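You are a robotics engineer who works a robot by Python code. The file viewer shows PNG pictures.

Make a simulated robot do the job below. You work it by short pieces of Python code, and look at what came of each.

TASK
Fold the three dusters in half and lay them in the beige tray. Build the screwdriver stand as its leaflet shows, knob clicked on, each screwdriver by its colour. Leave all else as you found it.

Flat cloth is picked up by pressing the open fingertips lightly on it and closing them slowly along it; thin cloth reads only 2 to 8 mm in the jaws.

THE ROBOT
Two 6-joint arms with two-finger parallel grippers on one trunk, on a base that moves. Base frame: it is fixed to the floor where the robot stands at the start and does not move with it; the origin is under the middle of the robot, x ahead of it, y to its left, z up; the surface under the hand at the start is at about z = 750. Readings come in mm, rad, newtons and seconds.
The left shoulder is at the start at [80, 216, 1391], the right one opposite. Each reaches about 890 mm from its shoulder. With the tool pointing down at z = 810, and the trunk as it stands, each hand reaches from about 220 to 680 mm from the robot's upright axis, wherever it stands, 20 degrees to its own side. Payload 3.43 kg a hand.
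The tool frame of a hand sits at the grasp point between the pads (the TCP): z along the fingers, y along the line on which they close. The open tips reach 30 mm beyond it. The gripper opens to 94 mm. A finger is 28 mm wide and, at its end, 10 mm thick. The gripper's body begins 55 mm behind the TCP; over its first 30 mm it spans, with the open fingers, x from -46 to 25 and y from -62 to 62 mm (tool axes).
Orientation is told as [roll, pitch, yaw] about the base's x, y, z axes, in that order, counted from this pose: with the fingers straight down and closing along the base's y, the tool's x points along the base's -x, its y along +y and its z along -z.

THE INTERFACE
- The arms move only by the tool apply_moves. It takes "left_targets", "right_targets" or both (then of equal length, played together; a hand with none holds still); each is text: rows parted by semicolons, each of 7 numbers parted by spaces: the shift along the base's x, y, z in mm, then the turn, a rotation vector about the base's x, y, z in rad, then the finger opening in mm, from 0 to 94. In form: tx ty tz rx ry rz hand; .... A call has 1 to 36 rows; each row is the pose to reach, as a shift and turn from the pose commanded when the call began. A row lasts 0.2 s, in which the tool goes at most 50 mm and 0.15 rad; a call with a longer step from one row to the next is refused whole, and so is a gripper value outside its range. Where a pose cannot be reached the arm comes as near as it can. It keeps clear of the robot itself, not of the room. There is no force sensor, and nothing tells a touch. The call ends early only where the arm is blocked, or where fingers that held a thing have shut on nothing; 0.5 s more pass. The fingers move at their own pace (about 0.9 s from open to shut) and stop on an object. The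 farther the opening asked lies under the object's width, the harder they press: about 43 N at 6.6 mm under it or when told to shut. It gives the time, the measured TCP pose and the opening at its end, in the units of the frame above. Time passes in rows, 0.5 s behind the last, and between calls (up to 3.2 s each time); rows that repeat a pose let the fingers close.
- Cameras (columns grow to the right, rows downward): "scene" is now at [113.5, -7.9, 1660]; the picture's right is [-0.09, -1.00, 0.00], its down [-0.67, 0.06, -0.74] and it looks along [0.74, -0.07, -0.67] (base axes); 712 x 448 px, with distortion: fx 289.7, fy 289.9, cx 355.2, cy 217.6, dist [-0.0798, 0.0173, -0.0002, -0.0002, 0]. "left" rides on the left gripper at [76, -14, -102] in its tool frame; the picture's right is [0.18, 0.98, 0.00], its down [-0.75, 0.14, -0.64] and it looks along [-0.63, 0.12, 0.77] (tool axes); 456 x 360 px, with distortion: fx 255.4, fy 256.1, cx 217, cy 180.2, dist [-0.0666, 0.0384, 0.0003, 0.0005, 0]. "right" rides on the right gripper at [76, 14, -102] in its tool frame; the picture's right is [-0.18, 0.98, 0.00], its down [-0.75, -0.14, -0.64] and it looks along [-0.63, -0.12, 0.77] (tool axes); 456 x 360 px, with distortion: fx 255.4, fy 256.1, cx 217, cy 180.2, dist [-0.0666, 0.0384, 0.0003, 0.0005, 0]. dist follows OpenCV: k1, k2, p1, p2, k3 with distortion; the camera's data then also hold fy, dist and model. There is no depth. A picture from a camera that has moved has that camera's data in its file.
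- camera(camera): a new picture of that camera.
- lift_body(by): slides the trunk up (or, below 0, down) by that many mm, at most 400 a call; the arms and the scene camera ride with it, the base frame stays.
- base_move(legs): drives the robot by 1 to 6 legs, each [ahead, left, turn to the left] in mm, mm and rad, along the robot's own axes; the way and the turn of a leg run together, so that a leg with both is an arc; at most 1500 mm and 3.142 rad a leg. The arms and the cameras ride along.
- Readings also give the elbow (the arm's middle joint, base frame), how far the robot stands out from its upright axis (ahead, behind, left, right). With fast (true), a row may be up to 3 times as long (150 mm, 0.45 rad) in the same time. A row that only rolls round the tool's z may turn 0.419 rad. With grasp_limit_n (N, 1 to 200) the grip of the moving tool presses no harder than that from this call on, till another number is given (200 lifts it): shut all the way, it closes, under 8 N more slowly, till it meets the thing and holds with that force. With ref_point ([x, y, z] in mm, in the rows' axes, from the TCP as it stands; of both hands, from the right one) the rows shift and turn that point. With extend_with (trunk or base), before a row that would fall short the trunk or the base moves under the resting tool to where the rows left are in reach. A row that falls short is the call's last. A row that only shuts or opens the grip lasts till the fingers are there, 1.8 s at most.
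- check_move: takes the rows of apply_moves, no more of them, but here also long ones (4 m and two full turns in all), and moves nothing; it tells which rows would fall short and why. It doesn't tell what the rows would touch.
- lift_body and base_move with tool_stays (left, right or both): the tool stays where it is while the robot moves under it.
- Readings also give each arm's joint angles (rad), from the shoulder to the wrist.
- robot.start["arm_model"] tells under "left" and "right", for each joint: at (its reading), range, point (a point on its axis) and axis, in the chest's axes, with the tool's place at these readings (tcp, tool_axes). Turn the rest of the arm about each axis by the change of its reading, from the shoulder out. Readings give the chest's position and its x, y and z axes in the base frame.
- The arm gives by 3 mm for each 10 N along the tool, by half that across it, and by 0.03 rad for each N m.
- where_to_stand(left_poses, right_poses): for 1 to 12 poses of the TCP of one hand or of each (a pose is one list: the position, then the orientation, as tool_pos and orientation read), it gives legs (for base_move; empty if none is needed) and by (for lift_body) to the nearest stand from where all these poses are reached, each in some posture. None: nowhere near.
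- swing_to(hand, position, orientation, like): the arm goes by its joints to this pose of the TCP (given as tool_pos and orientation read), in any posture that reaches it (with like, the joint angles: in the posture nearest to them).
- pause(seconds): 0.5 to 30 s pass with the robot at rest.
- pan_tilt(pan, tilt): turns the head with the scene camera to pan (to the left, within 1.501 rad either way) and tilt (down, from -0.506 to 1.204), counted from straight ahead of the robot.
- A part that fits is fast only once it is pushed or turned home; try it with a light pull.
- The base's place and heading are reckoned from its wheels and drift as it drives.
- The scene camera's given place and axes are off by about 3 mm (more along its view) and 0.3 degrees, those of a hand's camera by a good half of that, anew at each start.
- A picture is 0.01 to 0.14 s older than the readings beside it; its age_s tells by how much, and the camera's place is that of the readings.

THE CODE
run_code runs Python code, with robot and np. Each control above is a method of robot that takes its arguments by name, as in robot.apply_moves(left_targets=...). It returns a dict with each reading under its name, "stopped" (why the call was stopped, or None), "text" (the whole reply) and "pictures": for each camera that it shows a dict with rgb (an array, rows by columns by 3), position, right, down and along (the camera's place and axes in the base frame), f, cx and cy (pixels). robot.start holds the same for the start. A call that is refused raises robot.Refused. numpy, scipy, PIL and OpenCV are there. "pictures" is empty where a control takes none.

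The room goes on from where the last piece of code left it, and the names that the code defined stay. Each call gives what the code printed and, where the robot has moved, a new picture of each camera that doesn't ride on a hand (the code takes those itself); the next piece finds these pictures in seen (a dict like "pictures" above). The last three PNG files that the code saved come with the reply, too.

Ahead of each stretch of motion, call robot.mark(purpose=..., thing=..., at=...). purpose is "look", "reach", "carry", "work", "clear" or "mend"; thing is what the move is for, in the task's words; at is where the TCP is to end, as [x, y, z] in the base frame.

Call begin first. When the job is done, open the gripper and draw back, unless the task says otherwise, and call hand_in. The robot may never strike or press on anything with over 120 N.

Request:
begin()

```text
The code runs in /workdir/runs/start0.
clock: 0.0
left_tool_pos: [622.1, 142.4, 1009.0]
left_orientation: [0.0, 0.0, 0.0]
left_gripper_width: 94.0
left_joint angles: [-0.134, 0.623, 0.0, 1.368, 0.0, -1.991, 0.134]
left_elbow: [320.0, 183.0, 1119.0]
right_tool_pos: [580.2, -317.1, 926.5]
right_orientation: [0.0, 0.0, 0.0]
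right_gripper_width: 94.0
right_joint angles: [0.201, 0.459, 0.0, 1.382, 0.0, -1.84, -0.199]
right_elbow: [270.0, -254.0, 1083.0]
trunk travel left (down, up): [-723.0, 117.0]
robot x, y, heading: [1.2, -1.0, 0.001]
stands out: [670.0, 330.0, 300.0, 380.0]
chest position: [0.4, -0.1, 1391.0]
chest axes: [[1.0, 0.0, -0.0003], [0.0, 1.0, 0.0], [0.0003, 0.0, 1.0]]
head pan, tilt: [-0.094, 0.738]
at 0 s; pictures: scene
```

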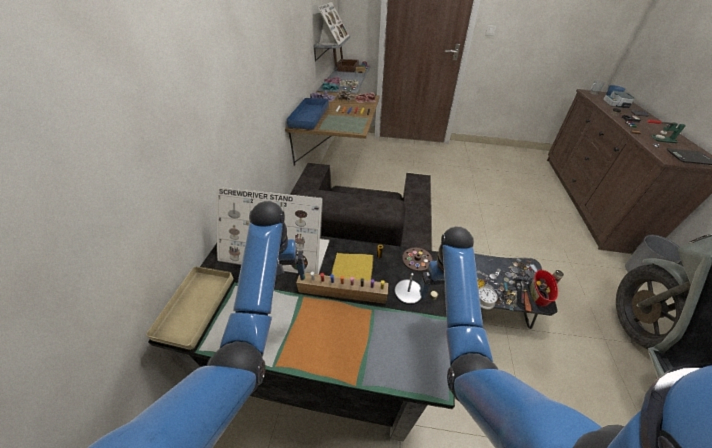

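```python
from PIL import Image
import cv2, json
print({k:v for k,v in robot.start.items() if k not in ('pictures',)})
def save(p,name,s=1,crop=None):
    im=Image.fromarray(p['rgb'])
    if crop: im=im.crop(crop)
    if s!=1: im=im.resize((int(im.width*s),int(im.height*s)),Image.LANCZOS)
    im.save(name)
def cam(c):
    return robot.camera(camera=c)['pictures'][c]
S0=cam('scene');L0=cam('left');R0=cam('right')
print({k:v for k,v in S0.items() if k!='rgb'})
save(S0,'s.png',3.4,(130,170,580,430));save(L0,'l.png',2.5);save(R0,'r.png',2.5)
```

```text
{'stopped': None, 'text': 'clock: 0.0\nleft_tool_pos: [622.1, 142.4, 1009.0]\nleft_orientation: [0.0, 0.0, 0.0]\nleft_gripper_width: 94.0\nleft_joint angles: [-0.134, 0.623, 0.0, 1.368, 0.0, -1.991, 0.134]\nleft_elbow: [320.0, 183.0, 1119.0]\nright_tool_pos: [580.2, -317.1, 926.5]\nright_orientation: [0.0, 0.0, 0.0]\nright_gripper_width: 94.0\nright_joint angles: [0.201, 0.459, 0.0, 1.382, 0.0, -1.84, -0.199]\nright_elbow: [270.0, -254.0, 1083.0]\ntrunk travel left (down, up): [-723.0, 117.0]\nrobot x, y, heading: [1.2, -1.0, 0.001]\nstands out: [670.0, 330.0, 300.0, 380.0]\nchest position: [0.4, -0.1, 1391.0]\nchest axes: [[1.0, 0.0, -0.0003], [0.0, 1.0, 0.0], [0.0003, 0.0, 1.0]]\nhead pan, tilt: [-0.094, 0.738]', 'clock': 0.0, 'left_tool_pos': [622.1, 142.4, 1009.0], 'left_orientation': [0.0, 0.0, 0.0], 'left_gripper_width': 94.0, 'left_joint angles': [-0.134, 0.623, 0.0, 1.368, 0.0, -1.991, 0.134], 'left_elbow': [320.0, 183.0, 1119.0], 'right_tool_pos': [580.2, -317.1, 926.5], 'right_orientation': [0.0, 0.0, 0.0], 'right_gripper_width': 94.0, 'right_joint angles': [0.201, 0.459, 0.0, 1.382, 0.0, -1.84, -0.199], 'right_elbow': [270.0, -254.0, 1083.0], 'trunk travel left (down, up)': [-723.0, 117.0], 'robot x, y, heading':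 [1.2, -1.0, 0.001], 'stands out': [670.0, 330.0, 300.0, 380.0], 'chest position': [0.4, -0.1, 1391.0], 'chest axes': [[1.0, 0.0, -0.0003], [0.0, 1.0, 0.0], [0.0003, 0.0, 1.0]], 'head pan, tilt': [-0.094, 0.738], 'arm_model': {'left': {'at': [-0.13439, 0.62361, 0.0, 1.36747, 0.0, -1.99142, 0.13439], 'range': [[-1.8675, 1.8675], [-1.15192, 2.16421], [0.0, 0.0], [0.03491, 2.56563], [-2.86234, 2.86234], [-2.00713, 2.00713], [-3.00197, 3.00197]], 'point': [[79.6, 215.7, 102.1], [79.6, 215.7, 0.2], [142.5, 207.2, -88.0], [319.2, 183.3, -272.3], [426.1, 168.8, -264.6], [621.4, 142.4, -176.4], [621.4, 142.4, -246.4]], 'axis': [[-0.0003, 0.0, 1.0], [-0.134, -0.991, 0.0], [0.0, 0.0, 0.0], [-0.134, -0.991, 0.0], [-0.9046, 0.1223, -0.4084], [-0.134, -0.991, 0.0], [-0.0001, 0.0, 1.0]], 'slides': [False, False, False, False, False, False, False], 'tcp': [621.5, 142.4, -381.4], 'tool_axes': [[-1.0, 0.0, -0.0001], [0.0, 1.0, 0.0], [0.0001, 0.0, -1.0]]}, 'right': {'at': [0.19984, 0.45955, 0.0, 1.3816, -0.00052, -1.83993, -0.19967], 'range': [[-1.8675, 1.8675], [-1.15192, 2.16421], [0.0, 0.0], [0.03491, 2.56563], [-2.86234, 2.86234], [-2.00713, 2.00713], [-3.00197, 3.00197]], 'point': [[79.6, -215.6, 102.1], [79.6, -215.6, 0.2], [126.9, -225.2, -97.2], [269.8, -254.1, -308.1], [375.4, -275.5, -316.6], [579.4, -316.8, -258.9], [579.5, -316.9, -328.9]], 'axis': [[0.0003, 0.0, -1.0], [-0.1986, -0.9801, 0.0], [0.0, 0.0, 0.0], [-0.1986, -0.9801, 0.0], [0.9444, -0.1914, 0.2673], [-0.1987, -0.9801, 0.0005], [0.0013, -0.0008, -1.0]], 'slides': [False, False, False, False, False, False, False], 'tcp': [579.6, -317.0, -463.9], 'tool_axes': [[-1.0, 0.0003, -0.0013], [0.0003, 1.0, -0.0008], [0.0013, -0.0008, -1.0]]}}}
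{'position': array([ 113.5,   -7.9, 1660. ]), 'right': array([-0.0936, -0.9956,  0.    ]), 'down': array([-0.6702,  0.063 , -0.7395]), 'along': array([ 0.7363, -0.0692, -0.6731]), 'f': 289.7, 'cx': 355.2, 'cy': 217.6, 'fy': 289.9, 'dist': array([-0.0798,  0.0173, -0.0002, -0.0002,  0.    ]), 'model': 'radial', 'age_s': 0.028}
at 0 s; pictures: s.png, l.png, r.png
```

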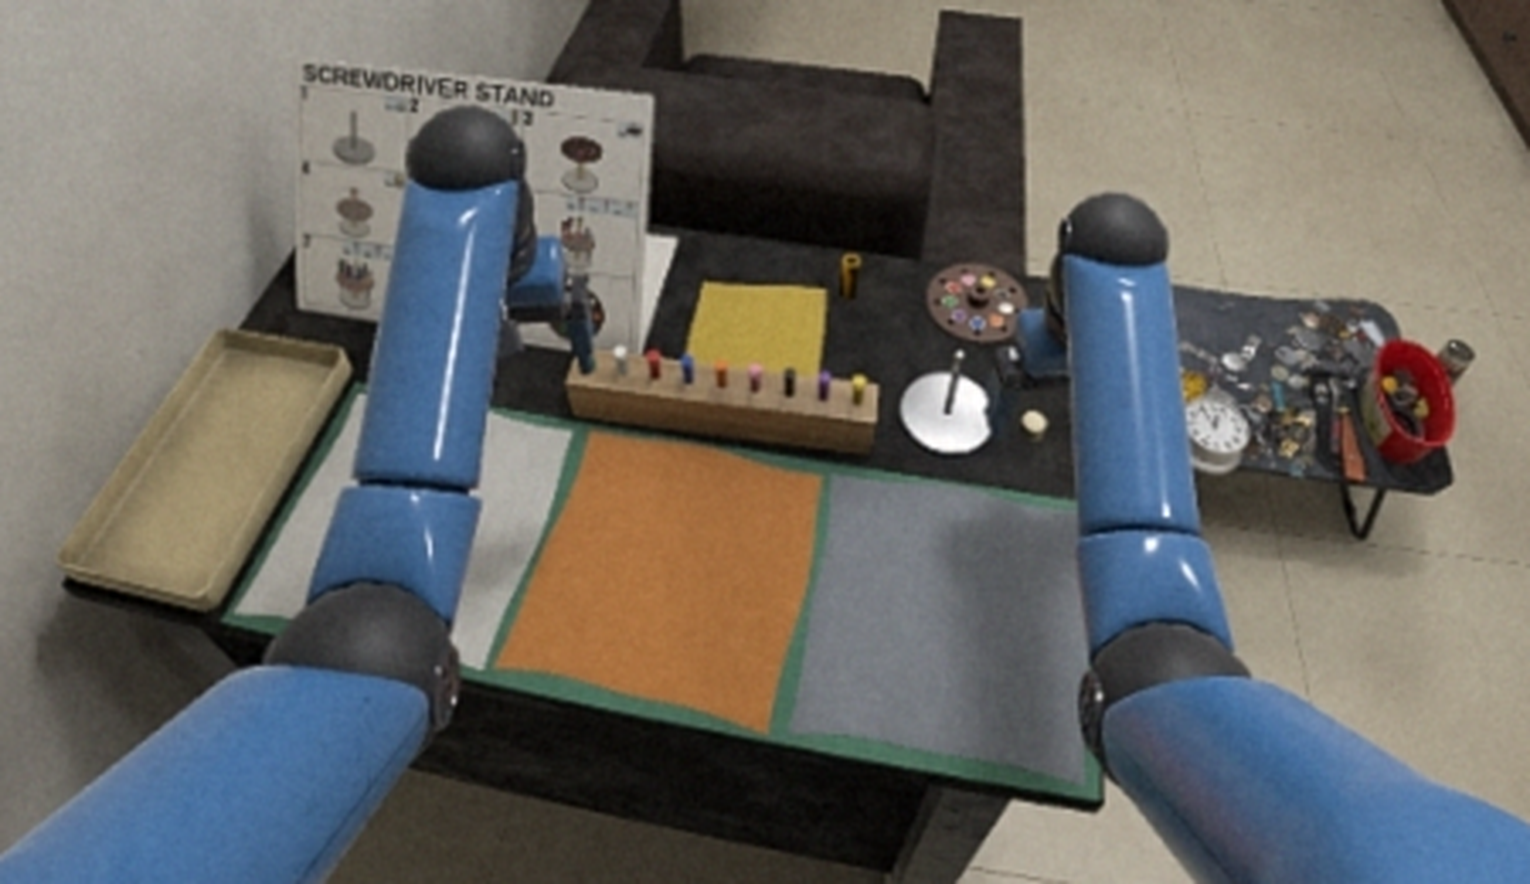

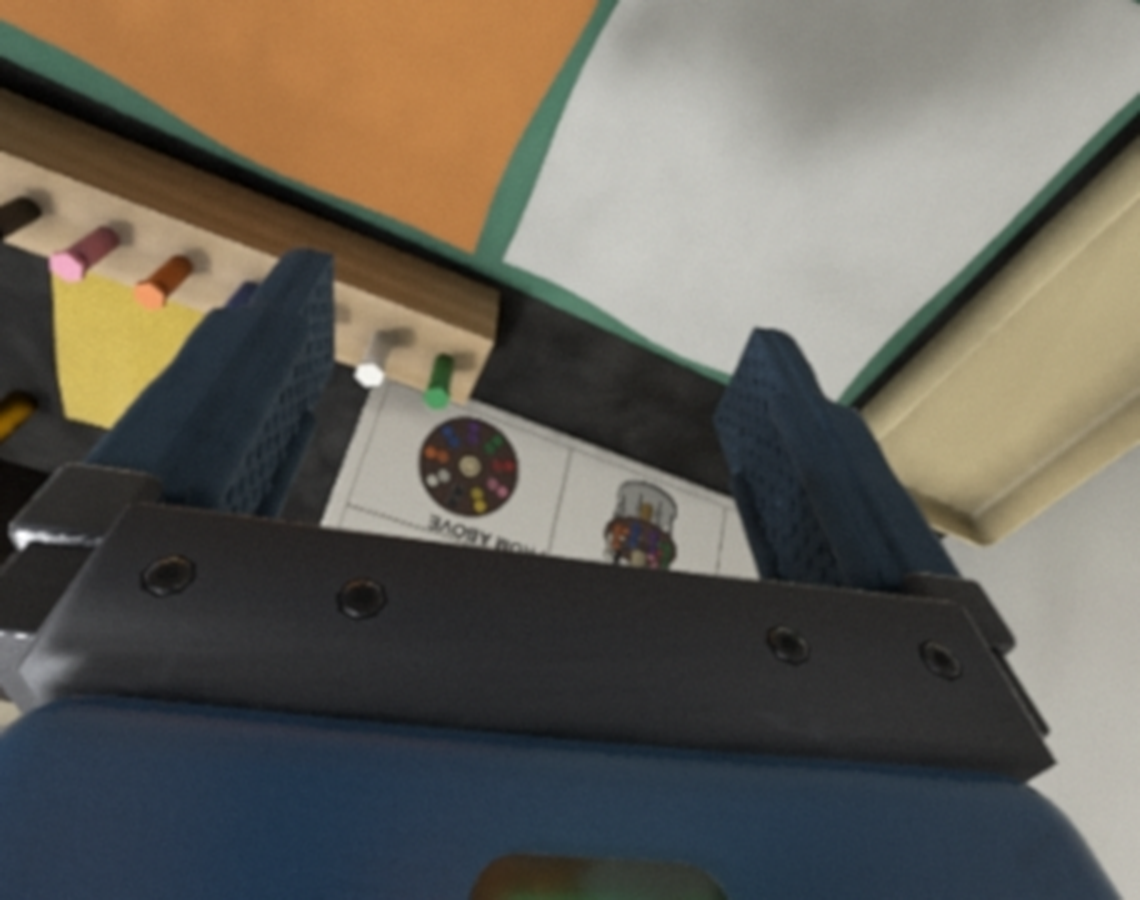

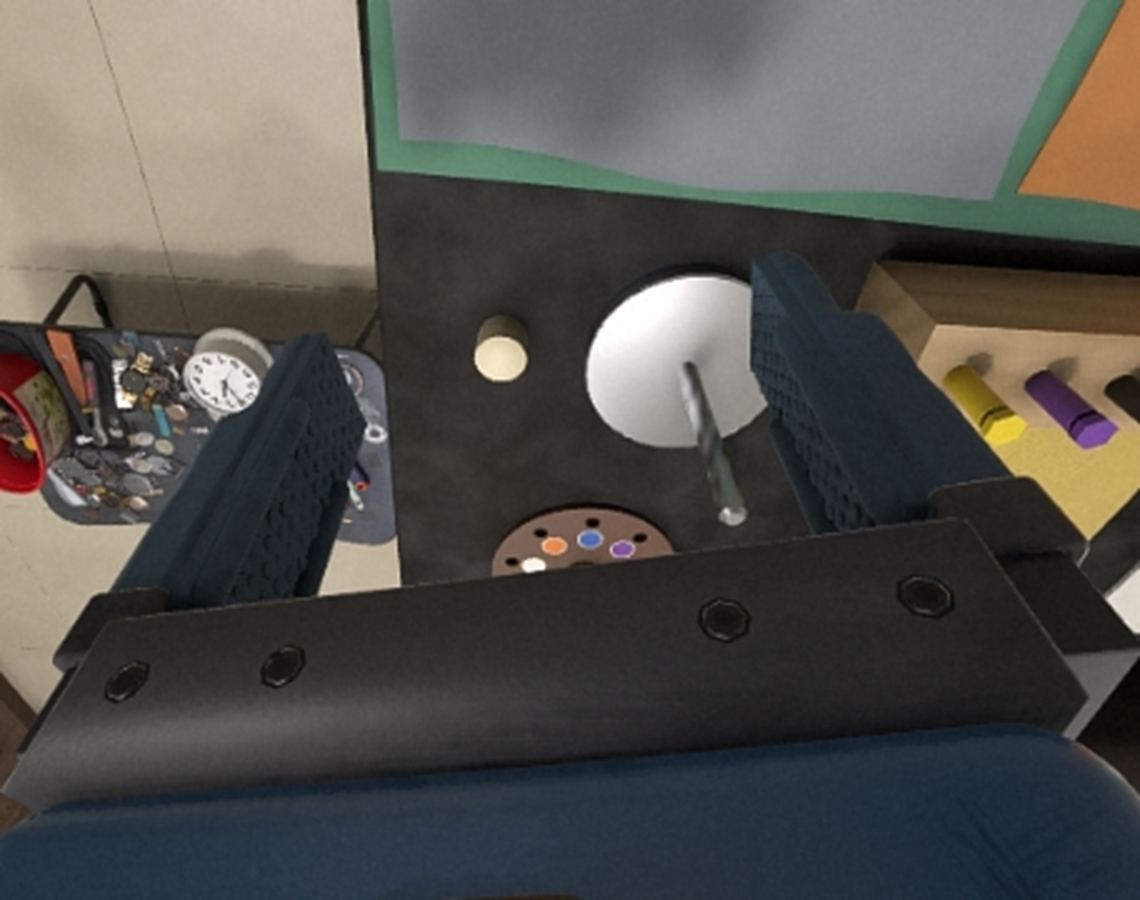

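```python
from scipy.spatial.transform import Rotation as Rot
def K(p): return np.array([[p['f'],0,p['cx']],[0,p.get('fy',p['f']),p['cy']],[0,0,1.]])
def Rc(p): return np.array([p['right'],p['down'],p['along']],float)
def ray(p,u,v):
    n=cv2.undistortPointsIter(np.array([[[u,v]]],float),K(p),np.array(p['dist'],float),None,None,(3,100,1e-9))[0,0]
    d=Rc(p).T@np.array([n[0],n[1],1.]);return d/np.linalg.norm(d)
def hit(p,u,v,z):
    d=ray(p,u,v);o=np.array(p['position'],float);return o+d*(z-o[2])/d[2]
def proj(p,X):
    X=np.atleast_2d(np.array(X,float));c=(X-p['position'])@Rc(p).T
    zz=np.where(c[:,2]>1,c[:,2],np.nan)
    x=c[:,0]/zz;y=c[:,1]/zz;k1,k2,p1,p2,k3=p['dist'];r2=x*x+y*y
    f=1+k1*r2+k2*r2**2+k3*r2**3
    xd=x*f+2*p1*x*y+p2*(r2+2*x*x);yd=y*f+p1*(r2+2*y*y)+2*p2*x*y
    return np.stack([p['f']*xd+p['cx'],p.get('fy',p['f'])*yd+p['cy']],1)
def tri(obs):
    A=np.zeros((3,3));b=np.zeros(3)
    for p,u,v in obs:
        d=ray(p,u,v);M=np.eye(3)-np.outer(d,d);A+=M;b+=M@np.array(p['position'])
    X=np.linalg.solve(A,b)
    return X,[np.round(proj(p,X)[0]-[u,v],2) for p,u,v in obs]
def camavg(c,n=8):
    ps=[cam(c) for i in range(n)];p=dict(ps[-1]);p['f32']=np.mean([q['rgb'].astype(np.float32) for q in ps],0);p['rgb']=np.clip(p['f32']+.5,0,255).astype(np.uint8);return p
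def ortho(p,z,x0,x1,y0,y1,s=1.5,grid=50,name=None,gain=1):
    H=int((x1-x0)*s);W=int((y1-y0)*s)
    xs=x1-(np.arange(H)+.5)/s;ys=y1-(np.arange(W)+.5)/s
    X,Y=np.meshgrid(xs,ys,indexing='ij')
    uv=proj(p,np.stack([X.ravel(),Y.ravel(),np.full(X.size,z)],1)).reshape(H,W,2).astype(np.float32)
    uv=np.nan_to_num(uv,nan=-10)
    im=cv2.remap(p['rgb'],uv[...,0],uv[...,1],cv2.INTER_CUBIC)
    if gain!=1: im=np.clip(255*(im/255.)**(1/gain),0,255).astype(np.uint8)
    if grid:
        ov=im.copy()
        for x in range(int(np.ceil(x0/grid))*grid,int(x1)+1,grid):
            r=int((x1-x)*s);cv2.line(ov,(0,r),(W,r),(0,255,255),1);cv2.putText(im,str(x),(2,r-2),0,.45,(255,255,0),1);cv2.putText(ov,str(x),(2,r-2),0,.45,(255,255,0),1)
        for y in range(int(np.ceil(y0/grid))*grid,int(y1)+1,grid):
            c=int((y1-y)*s);cv2.line(ov,(c,0),(c,H),(0,255,255),1);cv2.putText(im,str(y),(c+2,12),0,.45,(255,255,0),1);cv2.putText(ov,str(y),(c+2,12),0,.45,(255,255,0),1)
        im=cv2.addWeighted(im,.7,ov,.3,0)
    if name: Image.fromarray(im).save(name)
    return im
def zoom(p,name,crop=None,s=4,rot=False,gain=1,ticks=True):
    im=p['rgb'];h,w=im.shape[:2]
    if crop is None: crop=(0,0,w,h)
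    a,b,c,d=crop
    z=cv2.resize(im[b:d,a:c],None,fx=s,fy=s,interpolation=cv2.INTER_CUBIC)
    if gain!=1: z=np.clip(255*(z/255.)**(1/gain),0,255).astype(np.uint8)
    z=np.ascontiguousarray(z)
    if rot: z=np.ascontiguousarray(z[::-1,::-1])
    elif ticks:
        st=10 if s>=5 else 20
        for u in range((a//st+1)*st,c,st):
            x=int((u-a+.5)*s);cv2.line(z,(x,0),(x,8),(255,255,0),1);cv2.putText(z,str(u),(x-12,20),0,.4,(255,255,0),1)
        for v in range((b//st+1)*st,d,st):
            y=int((v-b+.5)*s);cv2.line(z,(0,y),(8,y),(255,255,0),1);cv2.putText(z,str(v),(10,y+4),0,.4,(255,255,0),1)
    if name: Image.fromarray(z).save(name)
    return z
S0=camavg('scene',12);L0=camavg('left');R0=camavg('right')
ortho(S0,750,250,1000,-500,650,1.3,name='o1.png')
ortho(L0,750,250,1000,-500,650,1.3,name='o2.png')
ortho(R0,750,250,1000,-500,650,1.3,name='o3.png')
```

```text
at 0 s; pictures: o1.png, o2.png, o3.png
```

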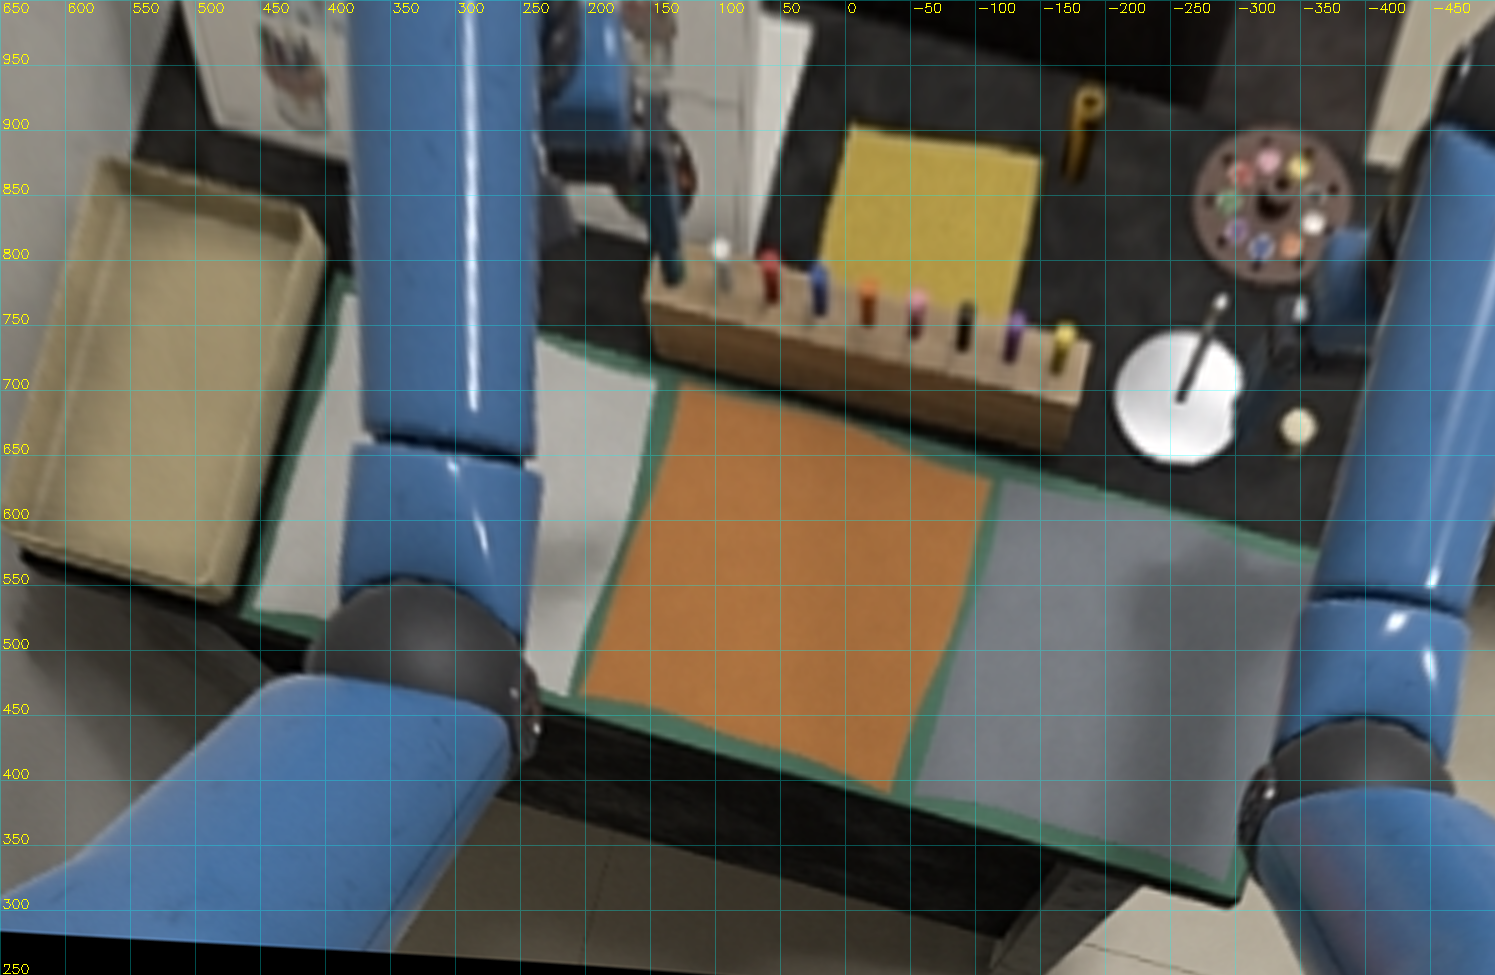

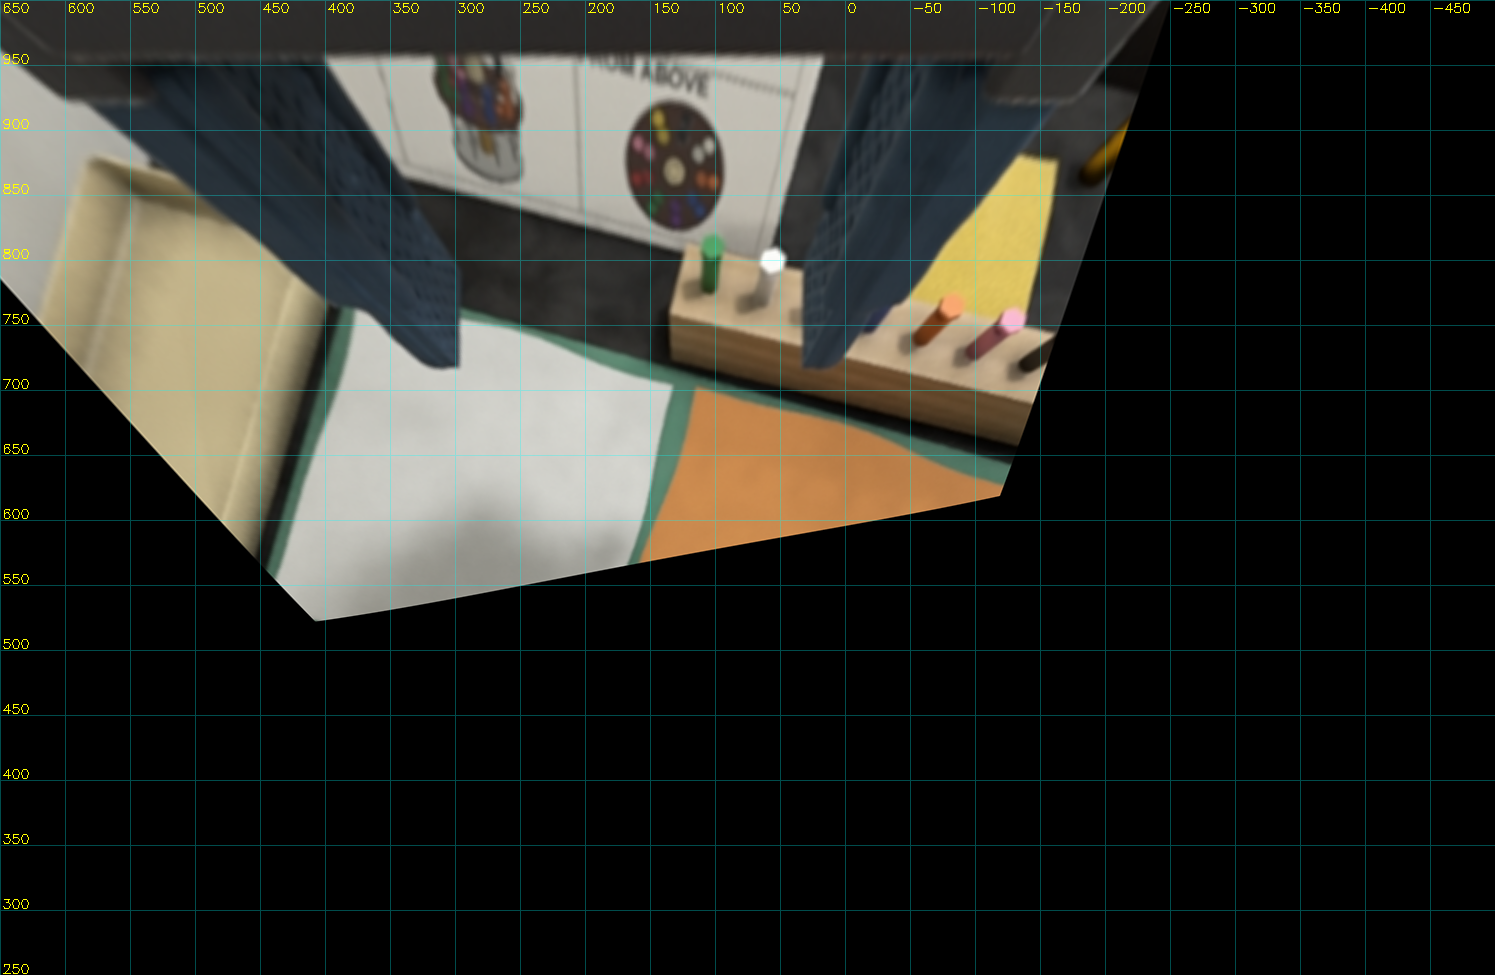

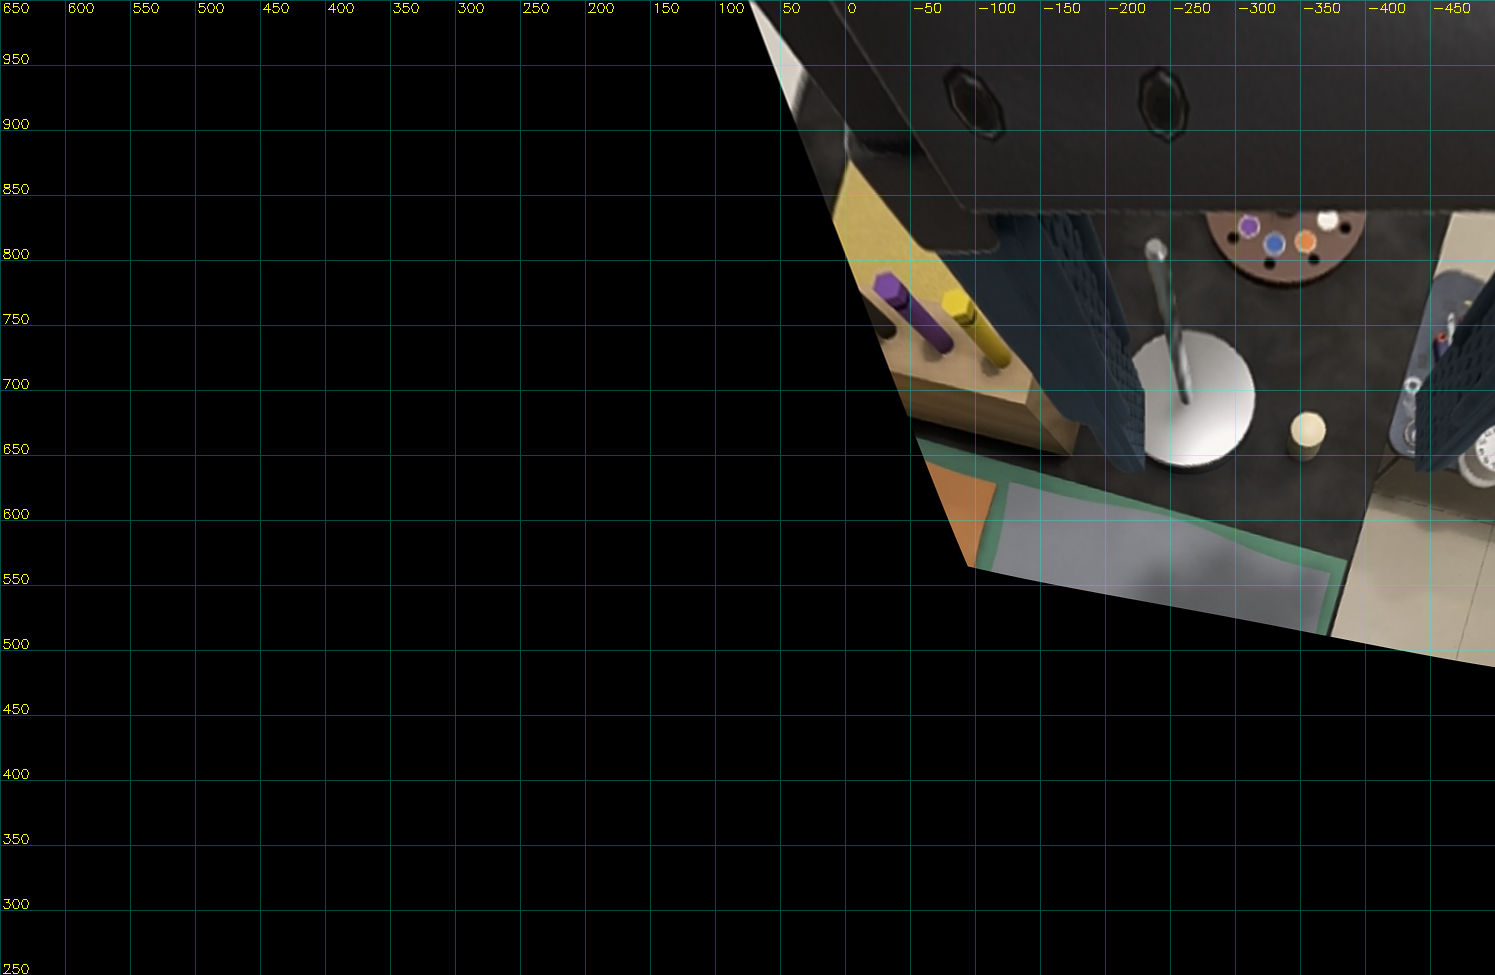

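```python
zoom(S0,'a.png',(0,0,712,448),2.2,gain=1.6)
zoom(S0,'b.png',(135,250,255,370),8,gain=1.2)
zoom(S0,'c.png',(205,175,335,275),9,gain=1.0)
```

```text
at 0 s; pictures: a.png, b.png, c.png
```

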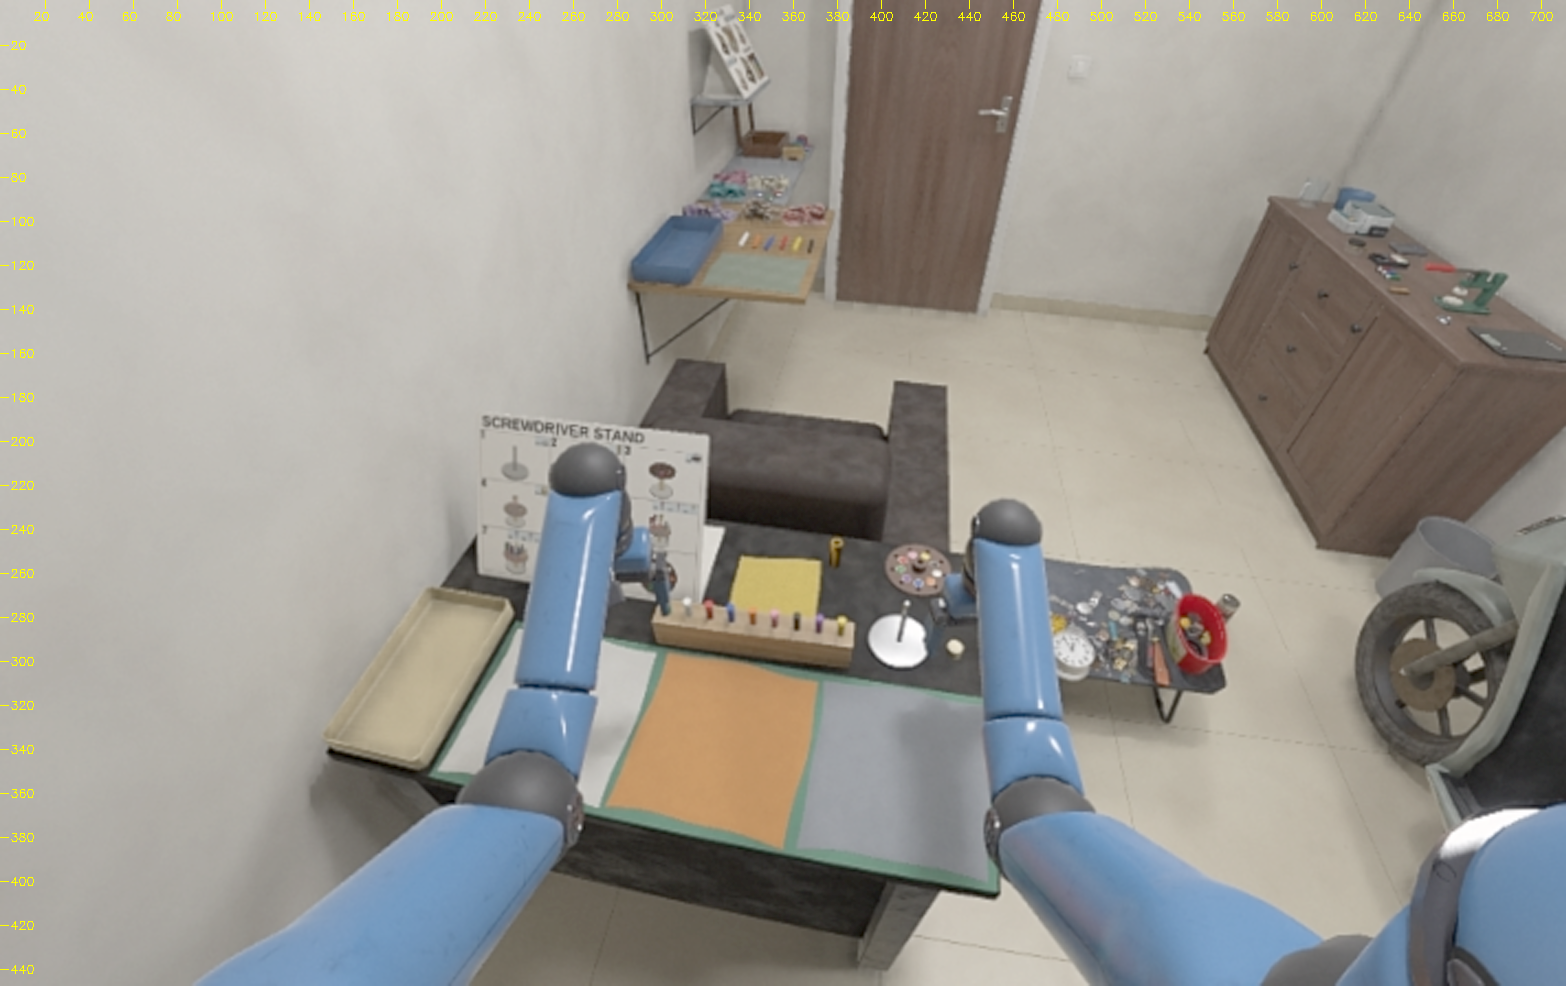

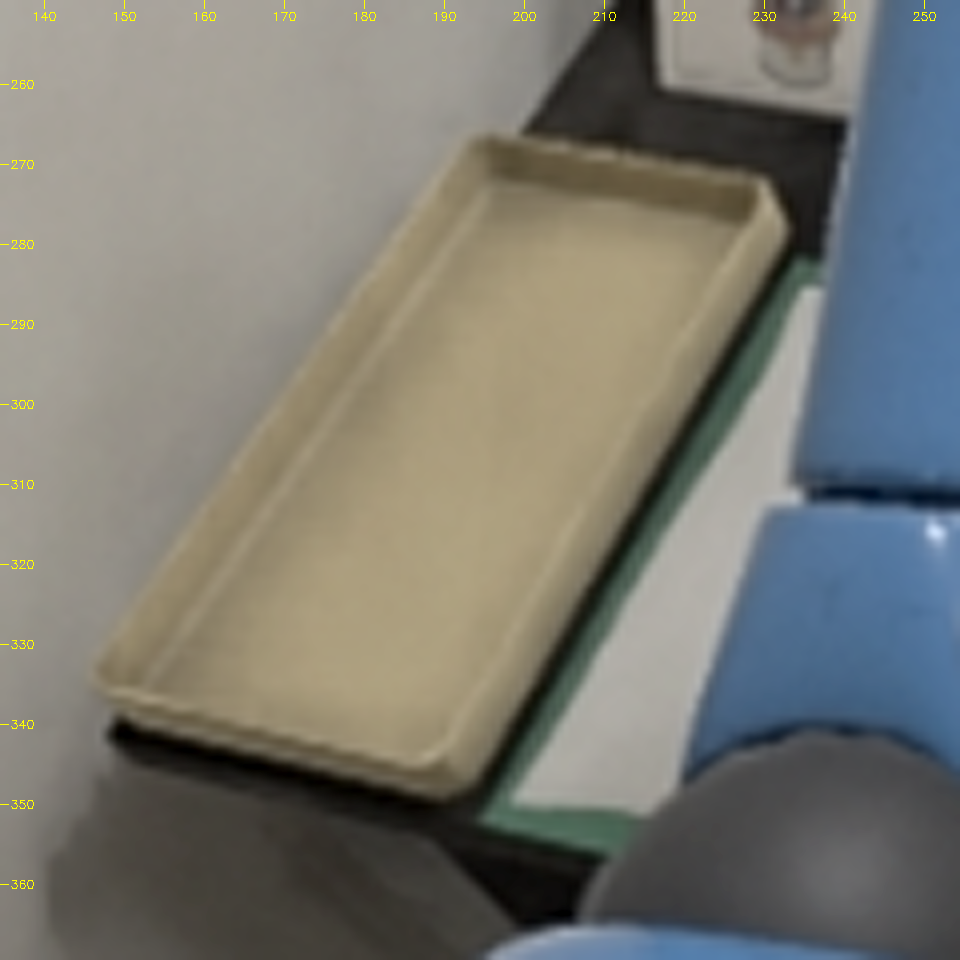

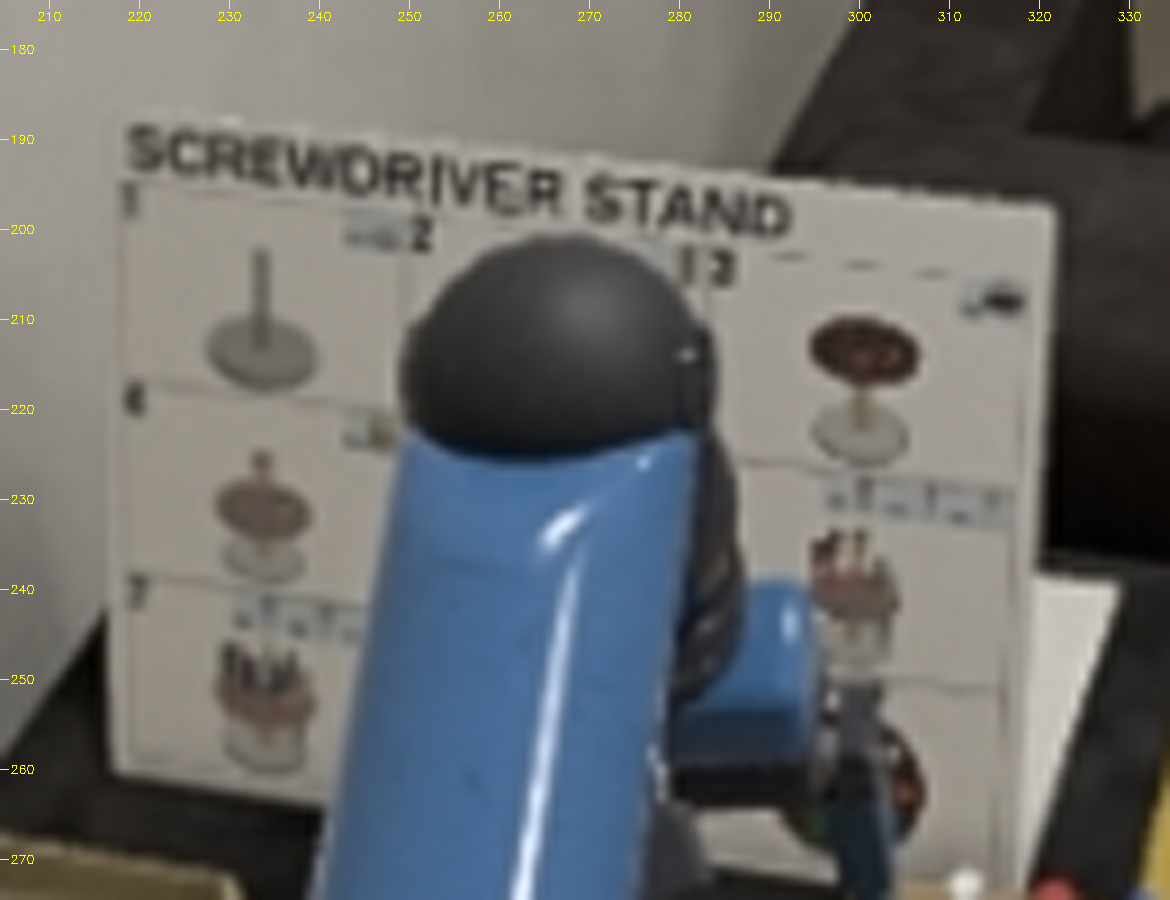

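```python
np.set_printoptions(precision=1,suppress=True,linewidth=150)
zoom(S0,'a.png',(280,100,400,180),10,gain=1.2)
zoom(L0,'b.png',(150,0,456,240),4,gain=1.0)
zoom(R0,'c.png',(130,0,456,240),4,gain=1.0)
a=hit(S0,194.5,352.3,750);b=hit(S0,452,403,750)
print(a,b,np.degrees(np.arctan2(a[0]-b[0],a[1]-b[1])))
TH=-np.arctan2(a[0]-b[0],a[1]-b[1])
U=np.array([np.cos(TH),np.sin(TH),0]);V=np.array([-np.sin(TH),np.cos(TH),0]);Z=np.array([0,0,1.])
def T(X): return np.array([X@U,X@V,X[2]])
for n,(u,v,z) in dict(tl=(148,341,750),tl2=(199.5,266,750),tl3=(216,243,750),wall1=(331,140,0),wall2=(320,160,0),door1=(379,136,0),door2=(446,142,0),leg=(390,439,0),leg2=(402,440,0),matl=(194.5,352.3,750),matr=(452,403,750),
  tr_bot_near=(192,350,750),tr_bot_far=(233,279,750),tin1=(195.5,272,753),tin2=(228,277,753)).items(): print(n,T(hit(S0,u,v,z)))
for z in (775,785,795):
    print(z,[T(hit(S0,u,v,z)) for u,v in [(145.5,335),(193.5,266),(231,271.5),(189,346)]])
```

```text
[524.8 465.4 750. ] [ 314.2 -299.7  750. ] 15.387059694053221
tl [383.  763.4 750. ]
tl2 [702.1 763.4 750. ]
tl3 [830.4 761.5 750. ]
wall1 [3236.4  873.4    0. ]
wall2 [2762.5  882.1    0. ]
door1 [3443.7  310.3    0. ]
door2 [3442.8 -509.9    0. ]
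leg [400.  -94.4   0. ]
leg2 [ 405.2 -151.     0. ]
matl [382.5 588.  750. ]
matr [ 382.5 -205.6  750. ]
tr_bot_near [387.5 600.1 750. ]
tr_bot_far [669.7 597.6 750. ]
tin1 [669.8 760.2 753. ]
tin2 [672.8 619.4 753. ]
775 [array([391.5, 764.9, 775. ]), array([681.2, 767. , 775. ]), array([685.2, 605.9, 775. ]), array([389.4, 600.9, 775. ])]
785 [array([388.3, 756.5, 785. ]), array([674.7, 758.6, 785. ]), array([678.7, 599.3, 785. ]), array([386.3, 594.3, 785. ])]
795 [array([385.2, 748.1, 795. ]), array([668.3, 750.2, 795. ]), array([672.2, 592.7, 795. ]), array([383.2, 587.8, 795. ])]
at 0 s; pictures: a.png, b.png, c.png
```

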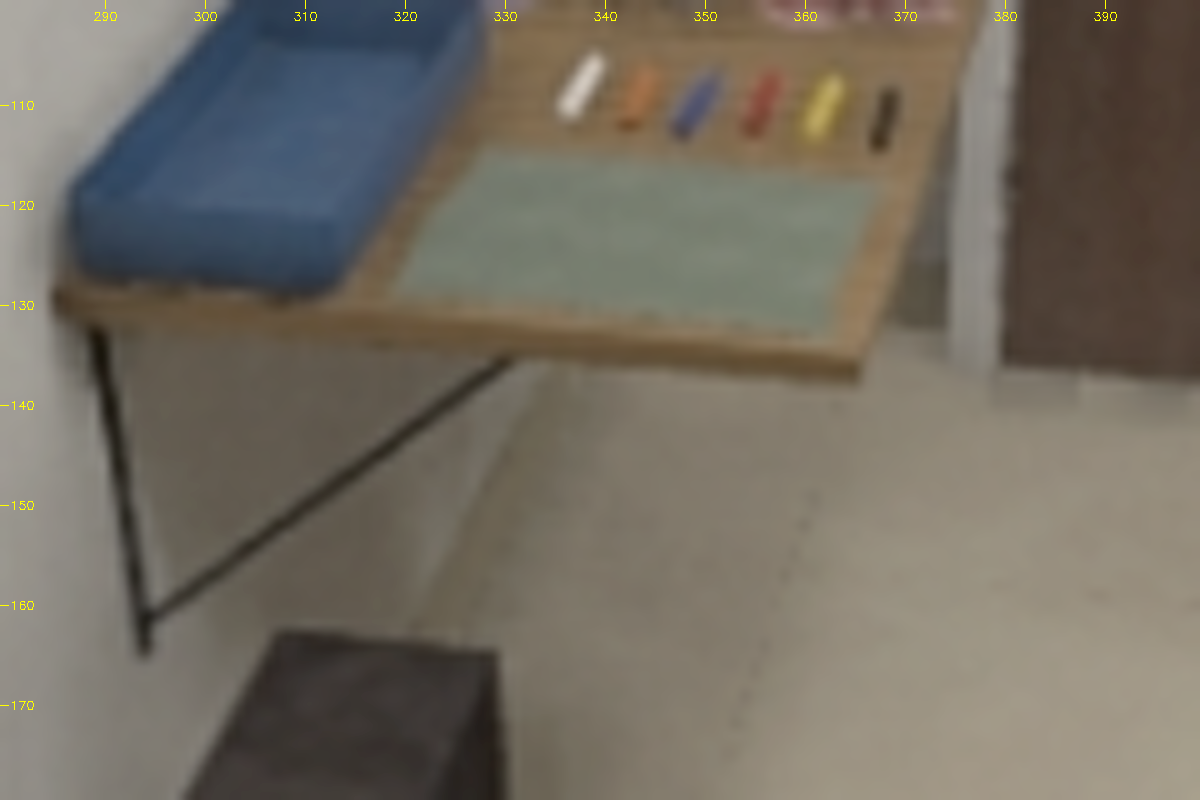

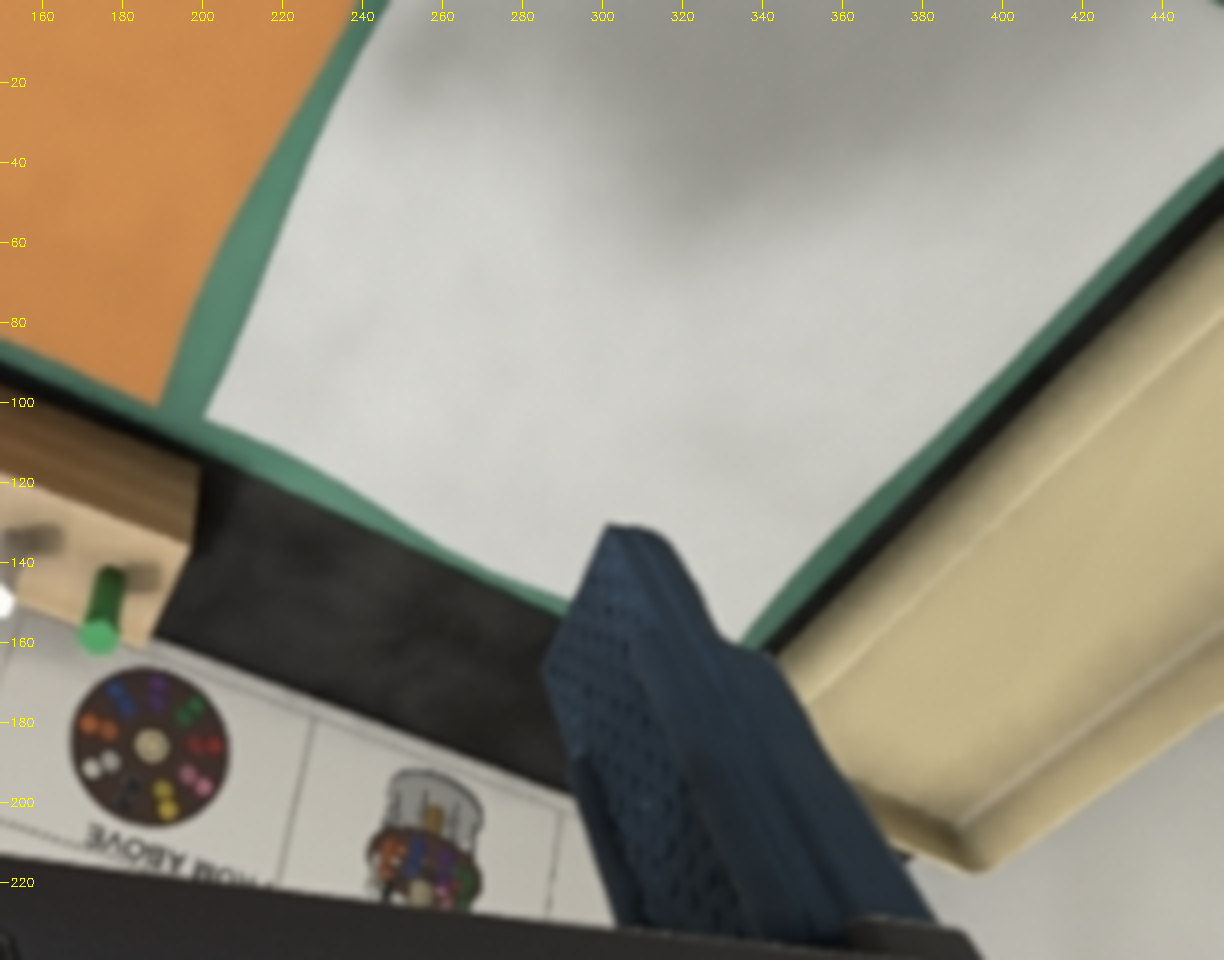

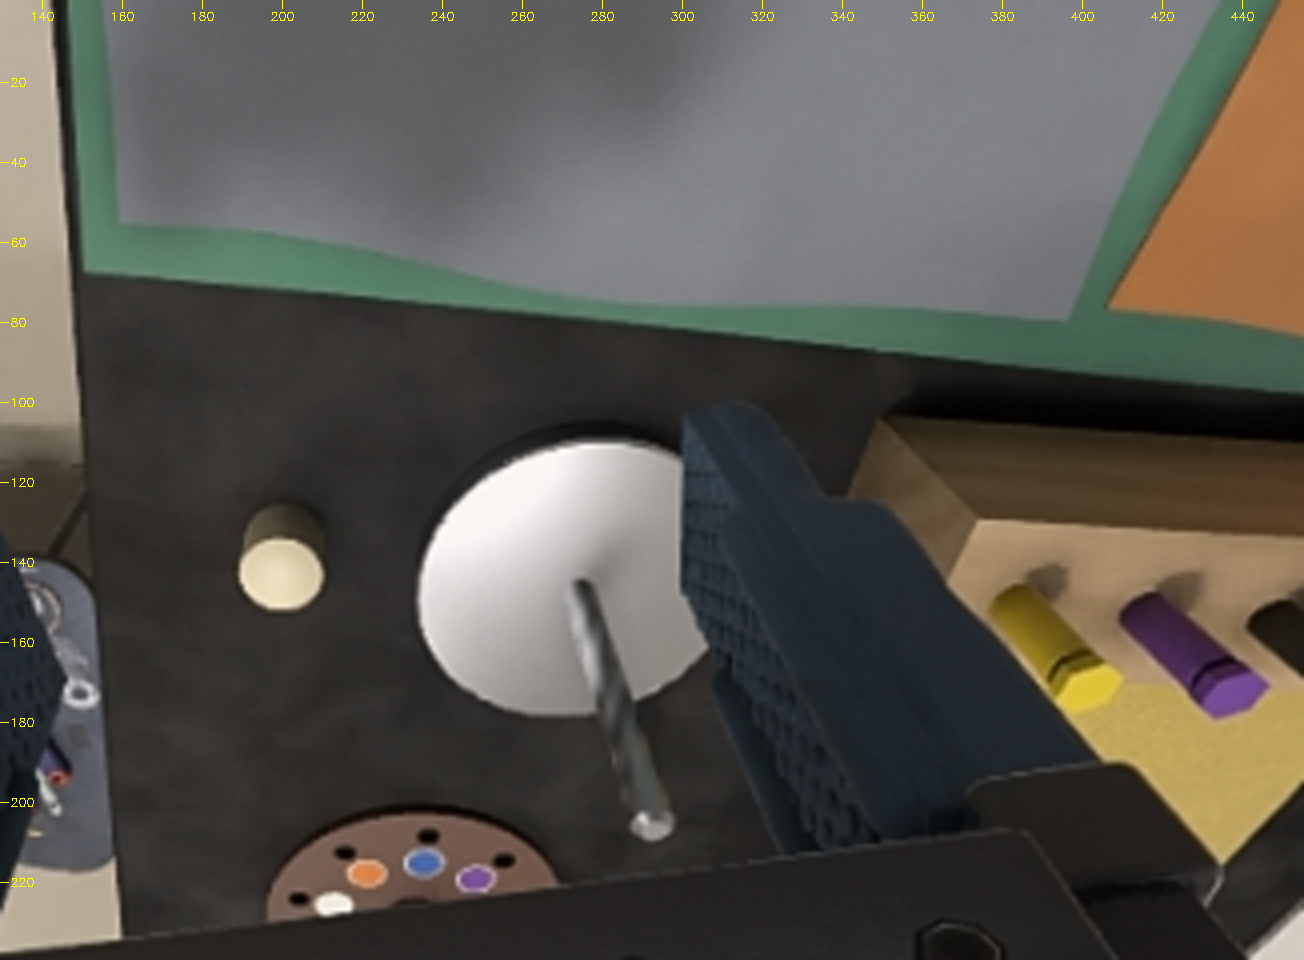

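```python
for n,(u,v,z) in dict(wall1=(336,138,0),wall2=(326,162,0),sk1=(333,138,80),sk2=(321.5,160,80)).items(): print(n,T(hit(S0,u,v,z)))
robot.mark(purpose="look",thing="floor beside the desk and the beige tray",at=[622,142,1009])
r=robot.pan_tilt(pan=0.35,tilt=1.2)
print(r['text'])
S1=camavg('scene',8)
zoom(S1,'a.png',None,2.2,gain=1.6)
```

```text
wall1 [3297.7  825.1    0. ]
wall2 [2733.3  806.9    0. ]
sk1 [3138.3  821.1   80. ]
sk2 [2637.4  825.2   80. ]
clock: 1.3
left_tool_pos: [622.0, 142.3, 1009.1]
left_orientation: [0.0, 0.0, 0.0]
left_gripper_width: 94.0
left_joint angles: [-0.134, 0.623, 0.0, 1.368, 0.0, -1.991, 0.134]
left_elbow: [320.0, 183.0, 1119.0]
right_tool_pos: [580.1, -317.1, 926.5]
right_orientation: [0.0, 0.0, 0.0]
right_gripper_width: 94.0
right_joint angles: [0.201, 0.459, 0.0, 1.382, 0.0, -1.84, -0.199]
right_elbow: [270.0, -254.0, 1083.0]
trunk travel left (down, up): [-723.0, 117.0]
robot x, y, heading: [1.2, -1.0, 0.001]
stands out: [670.0, 330.0, 300.0, 380.0]
chest position: [0.3, -0.1, 1391.0]
chest axes: [[1.0, 0.0, -0.0002], [0.0, 1.0, 0.0001], [0.0002, -0.0001, 1.0]]
head pan, tilt: [0.353, 1.199]
at 1 s; pictures: scene, a.png
```

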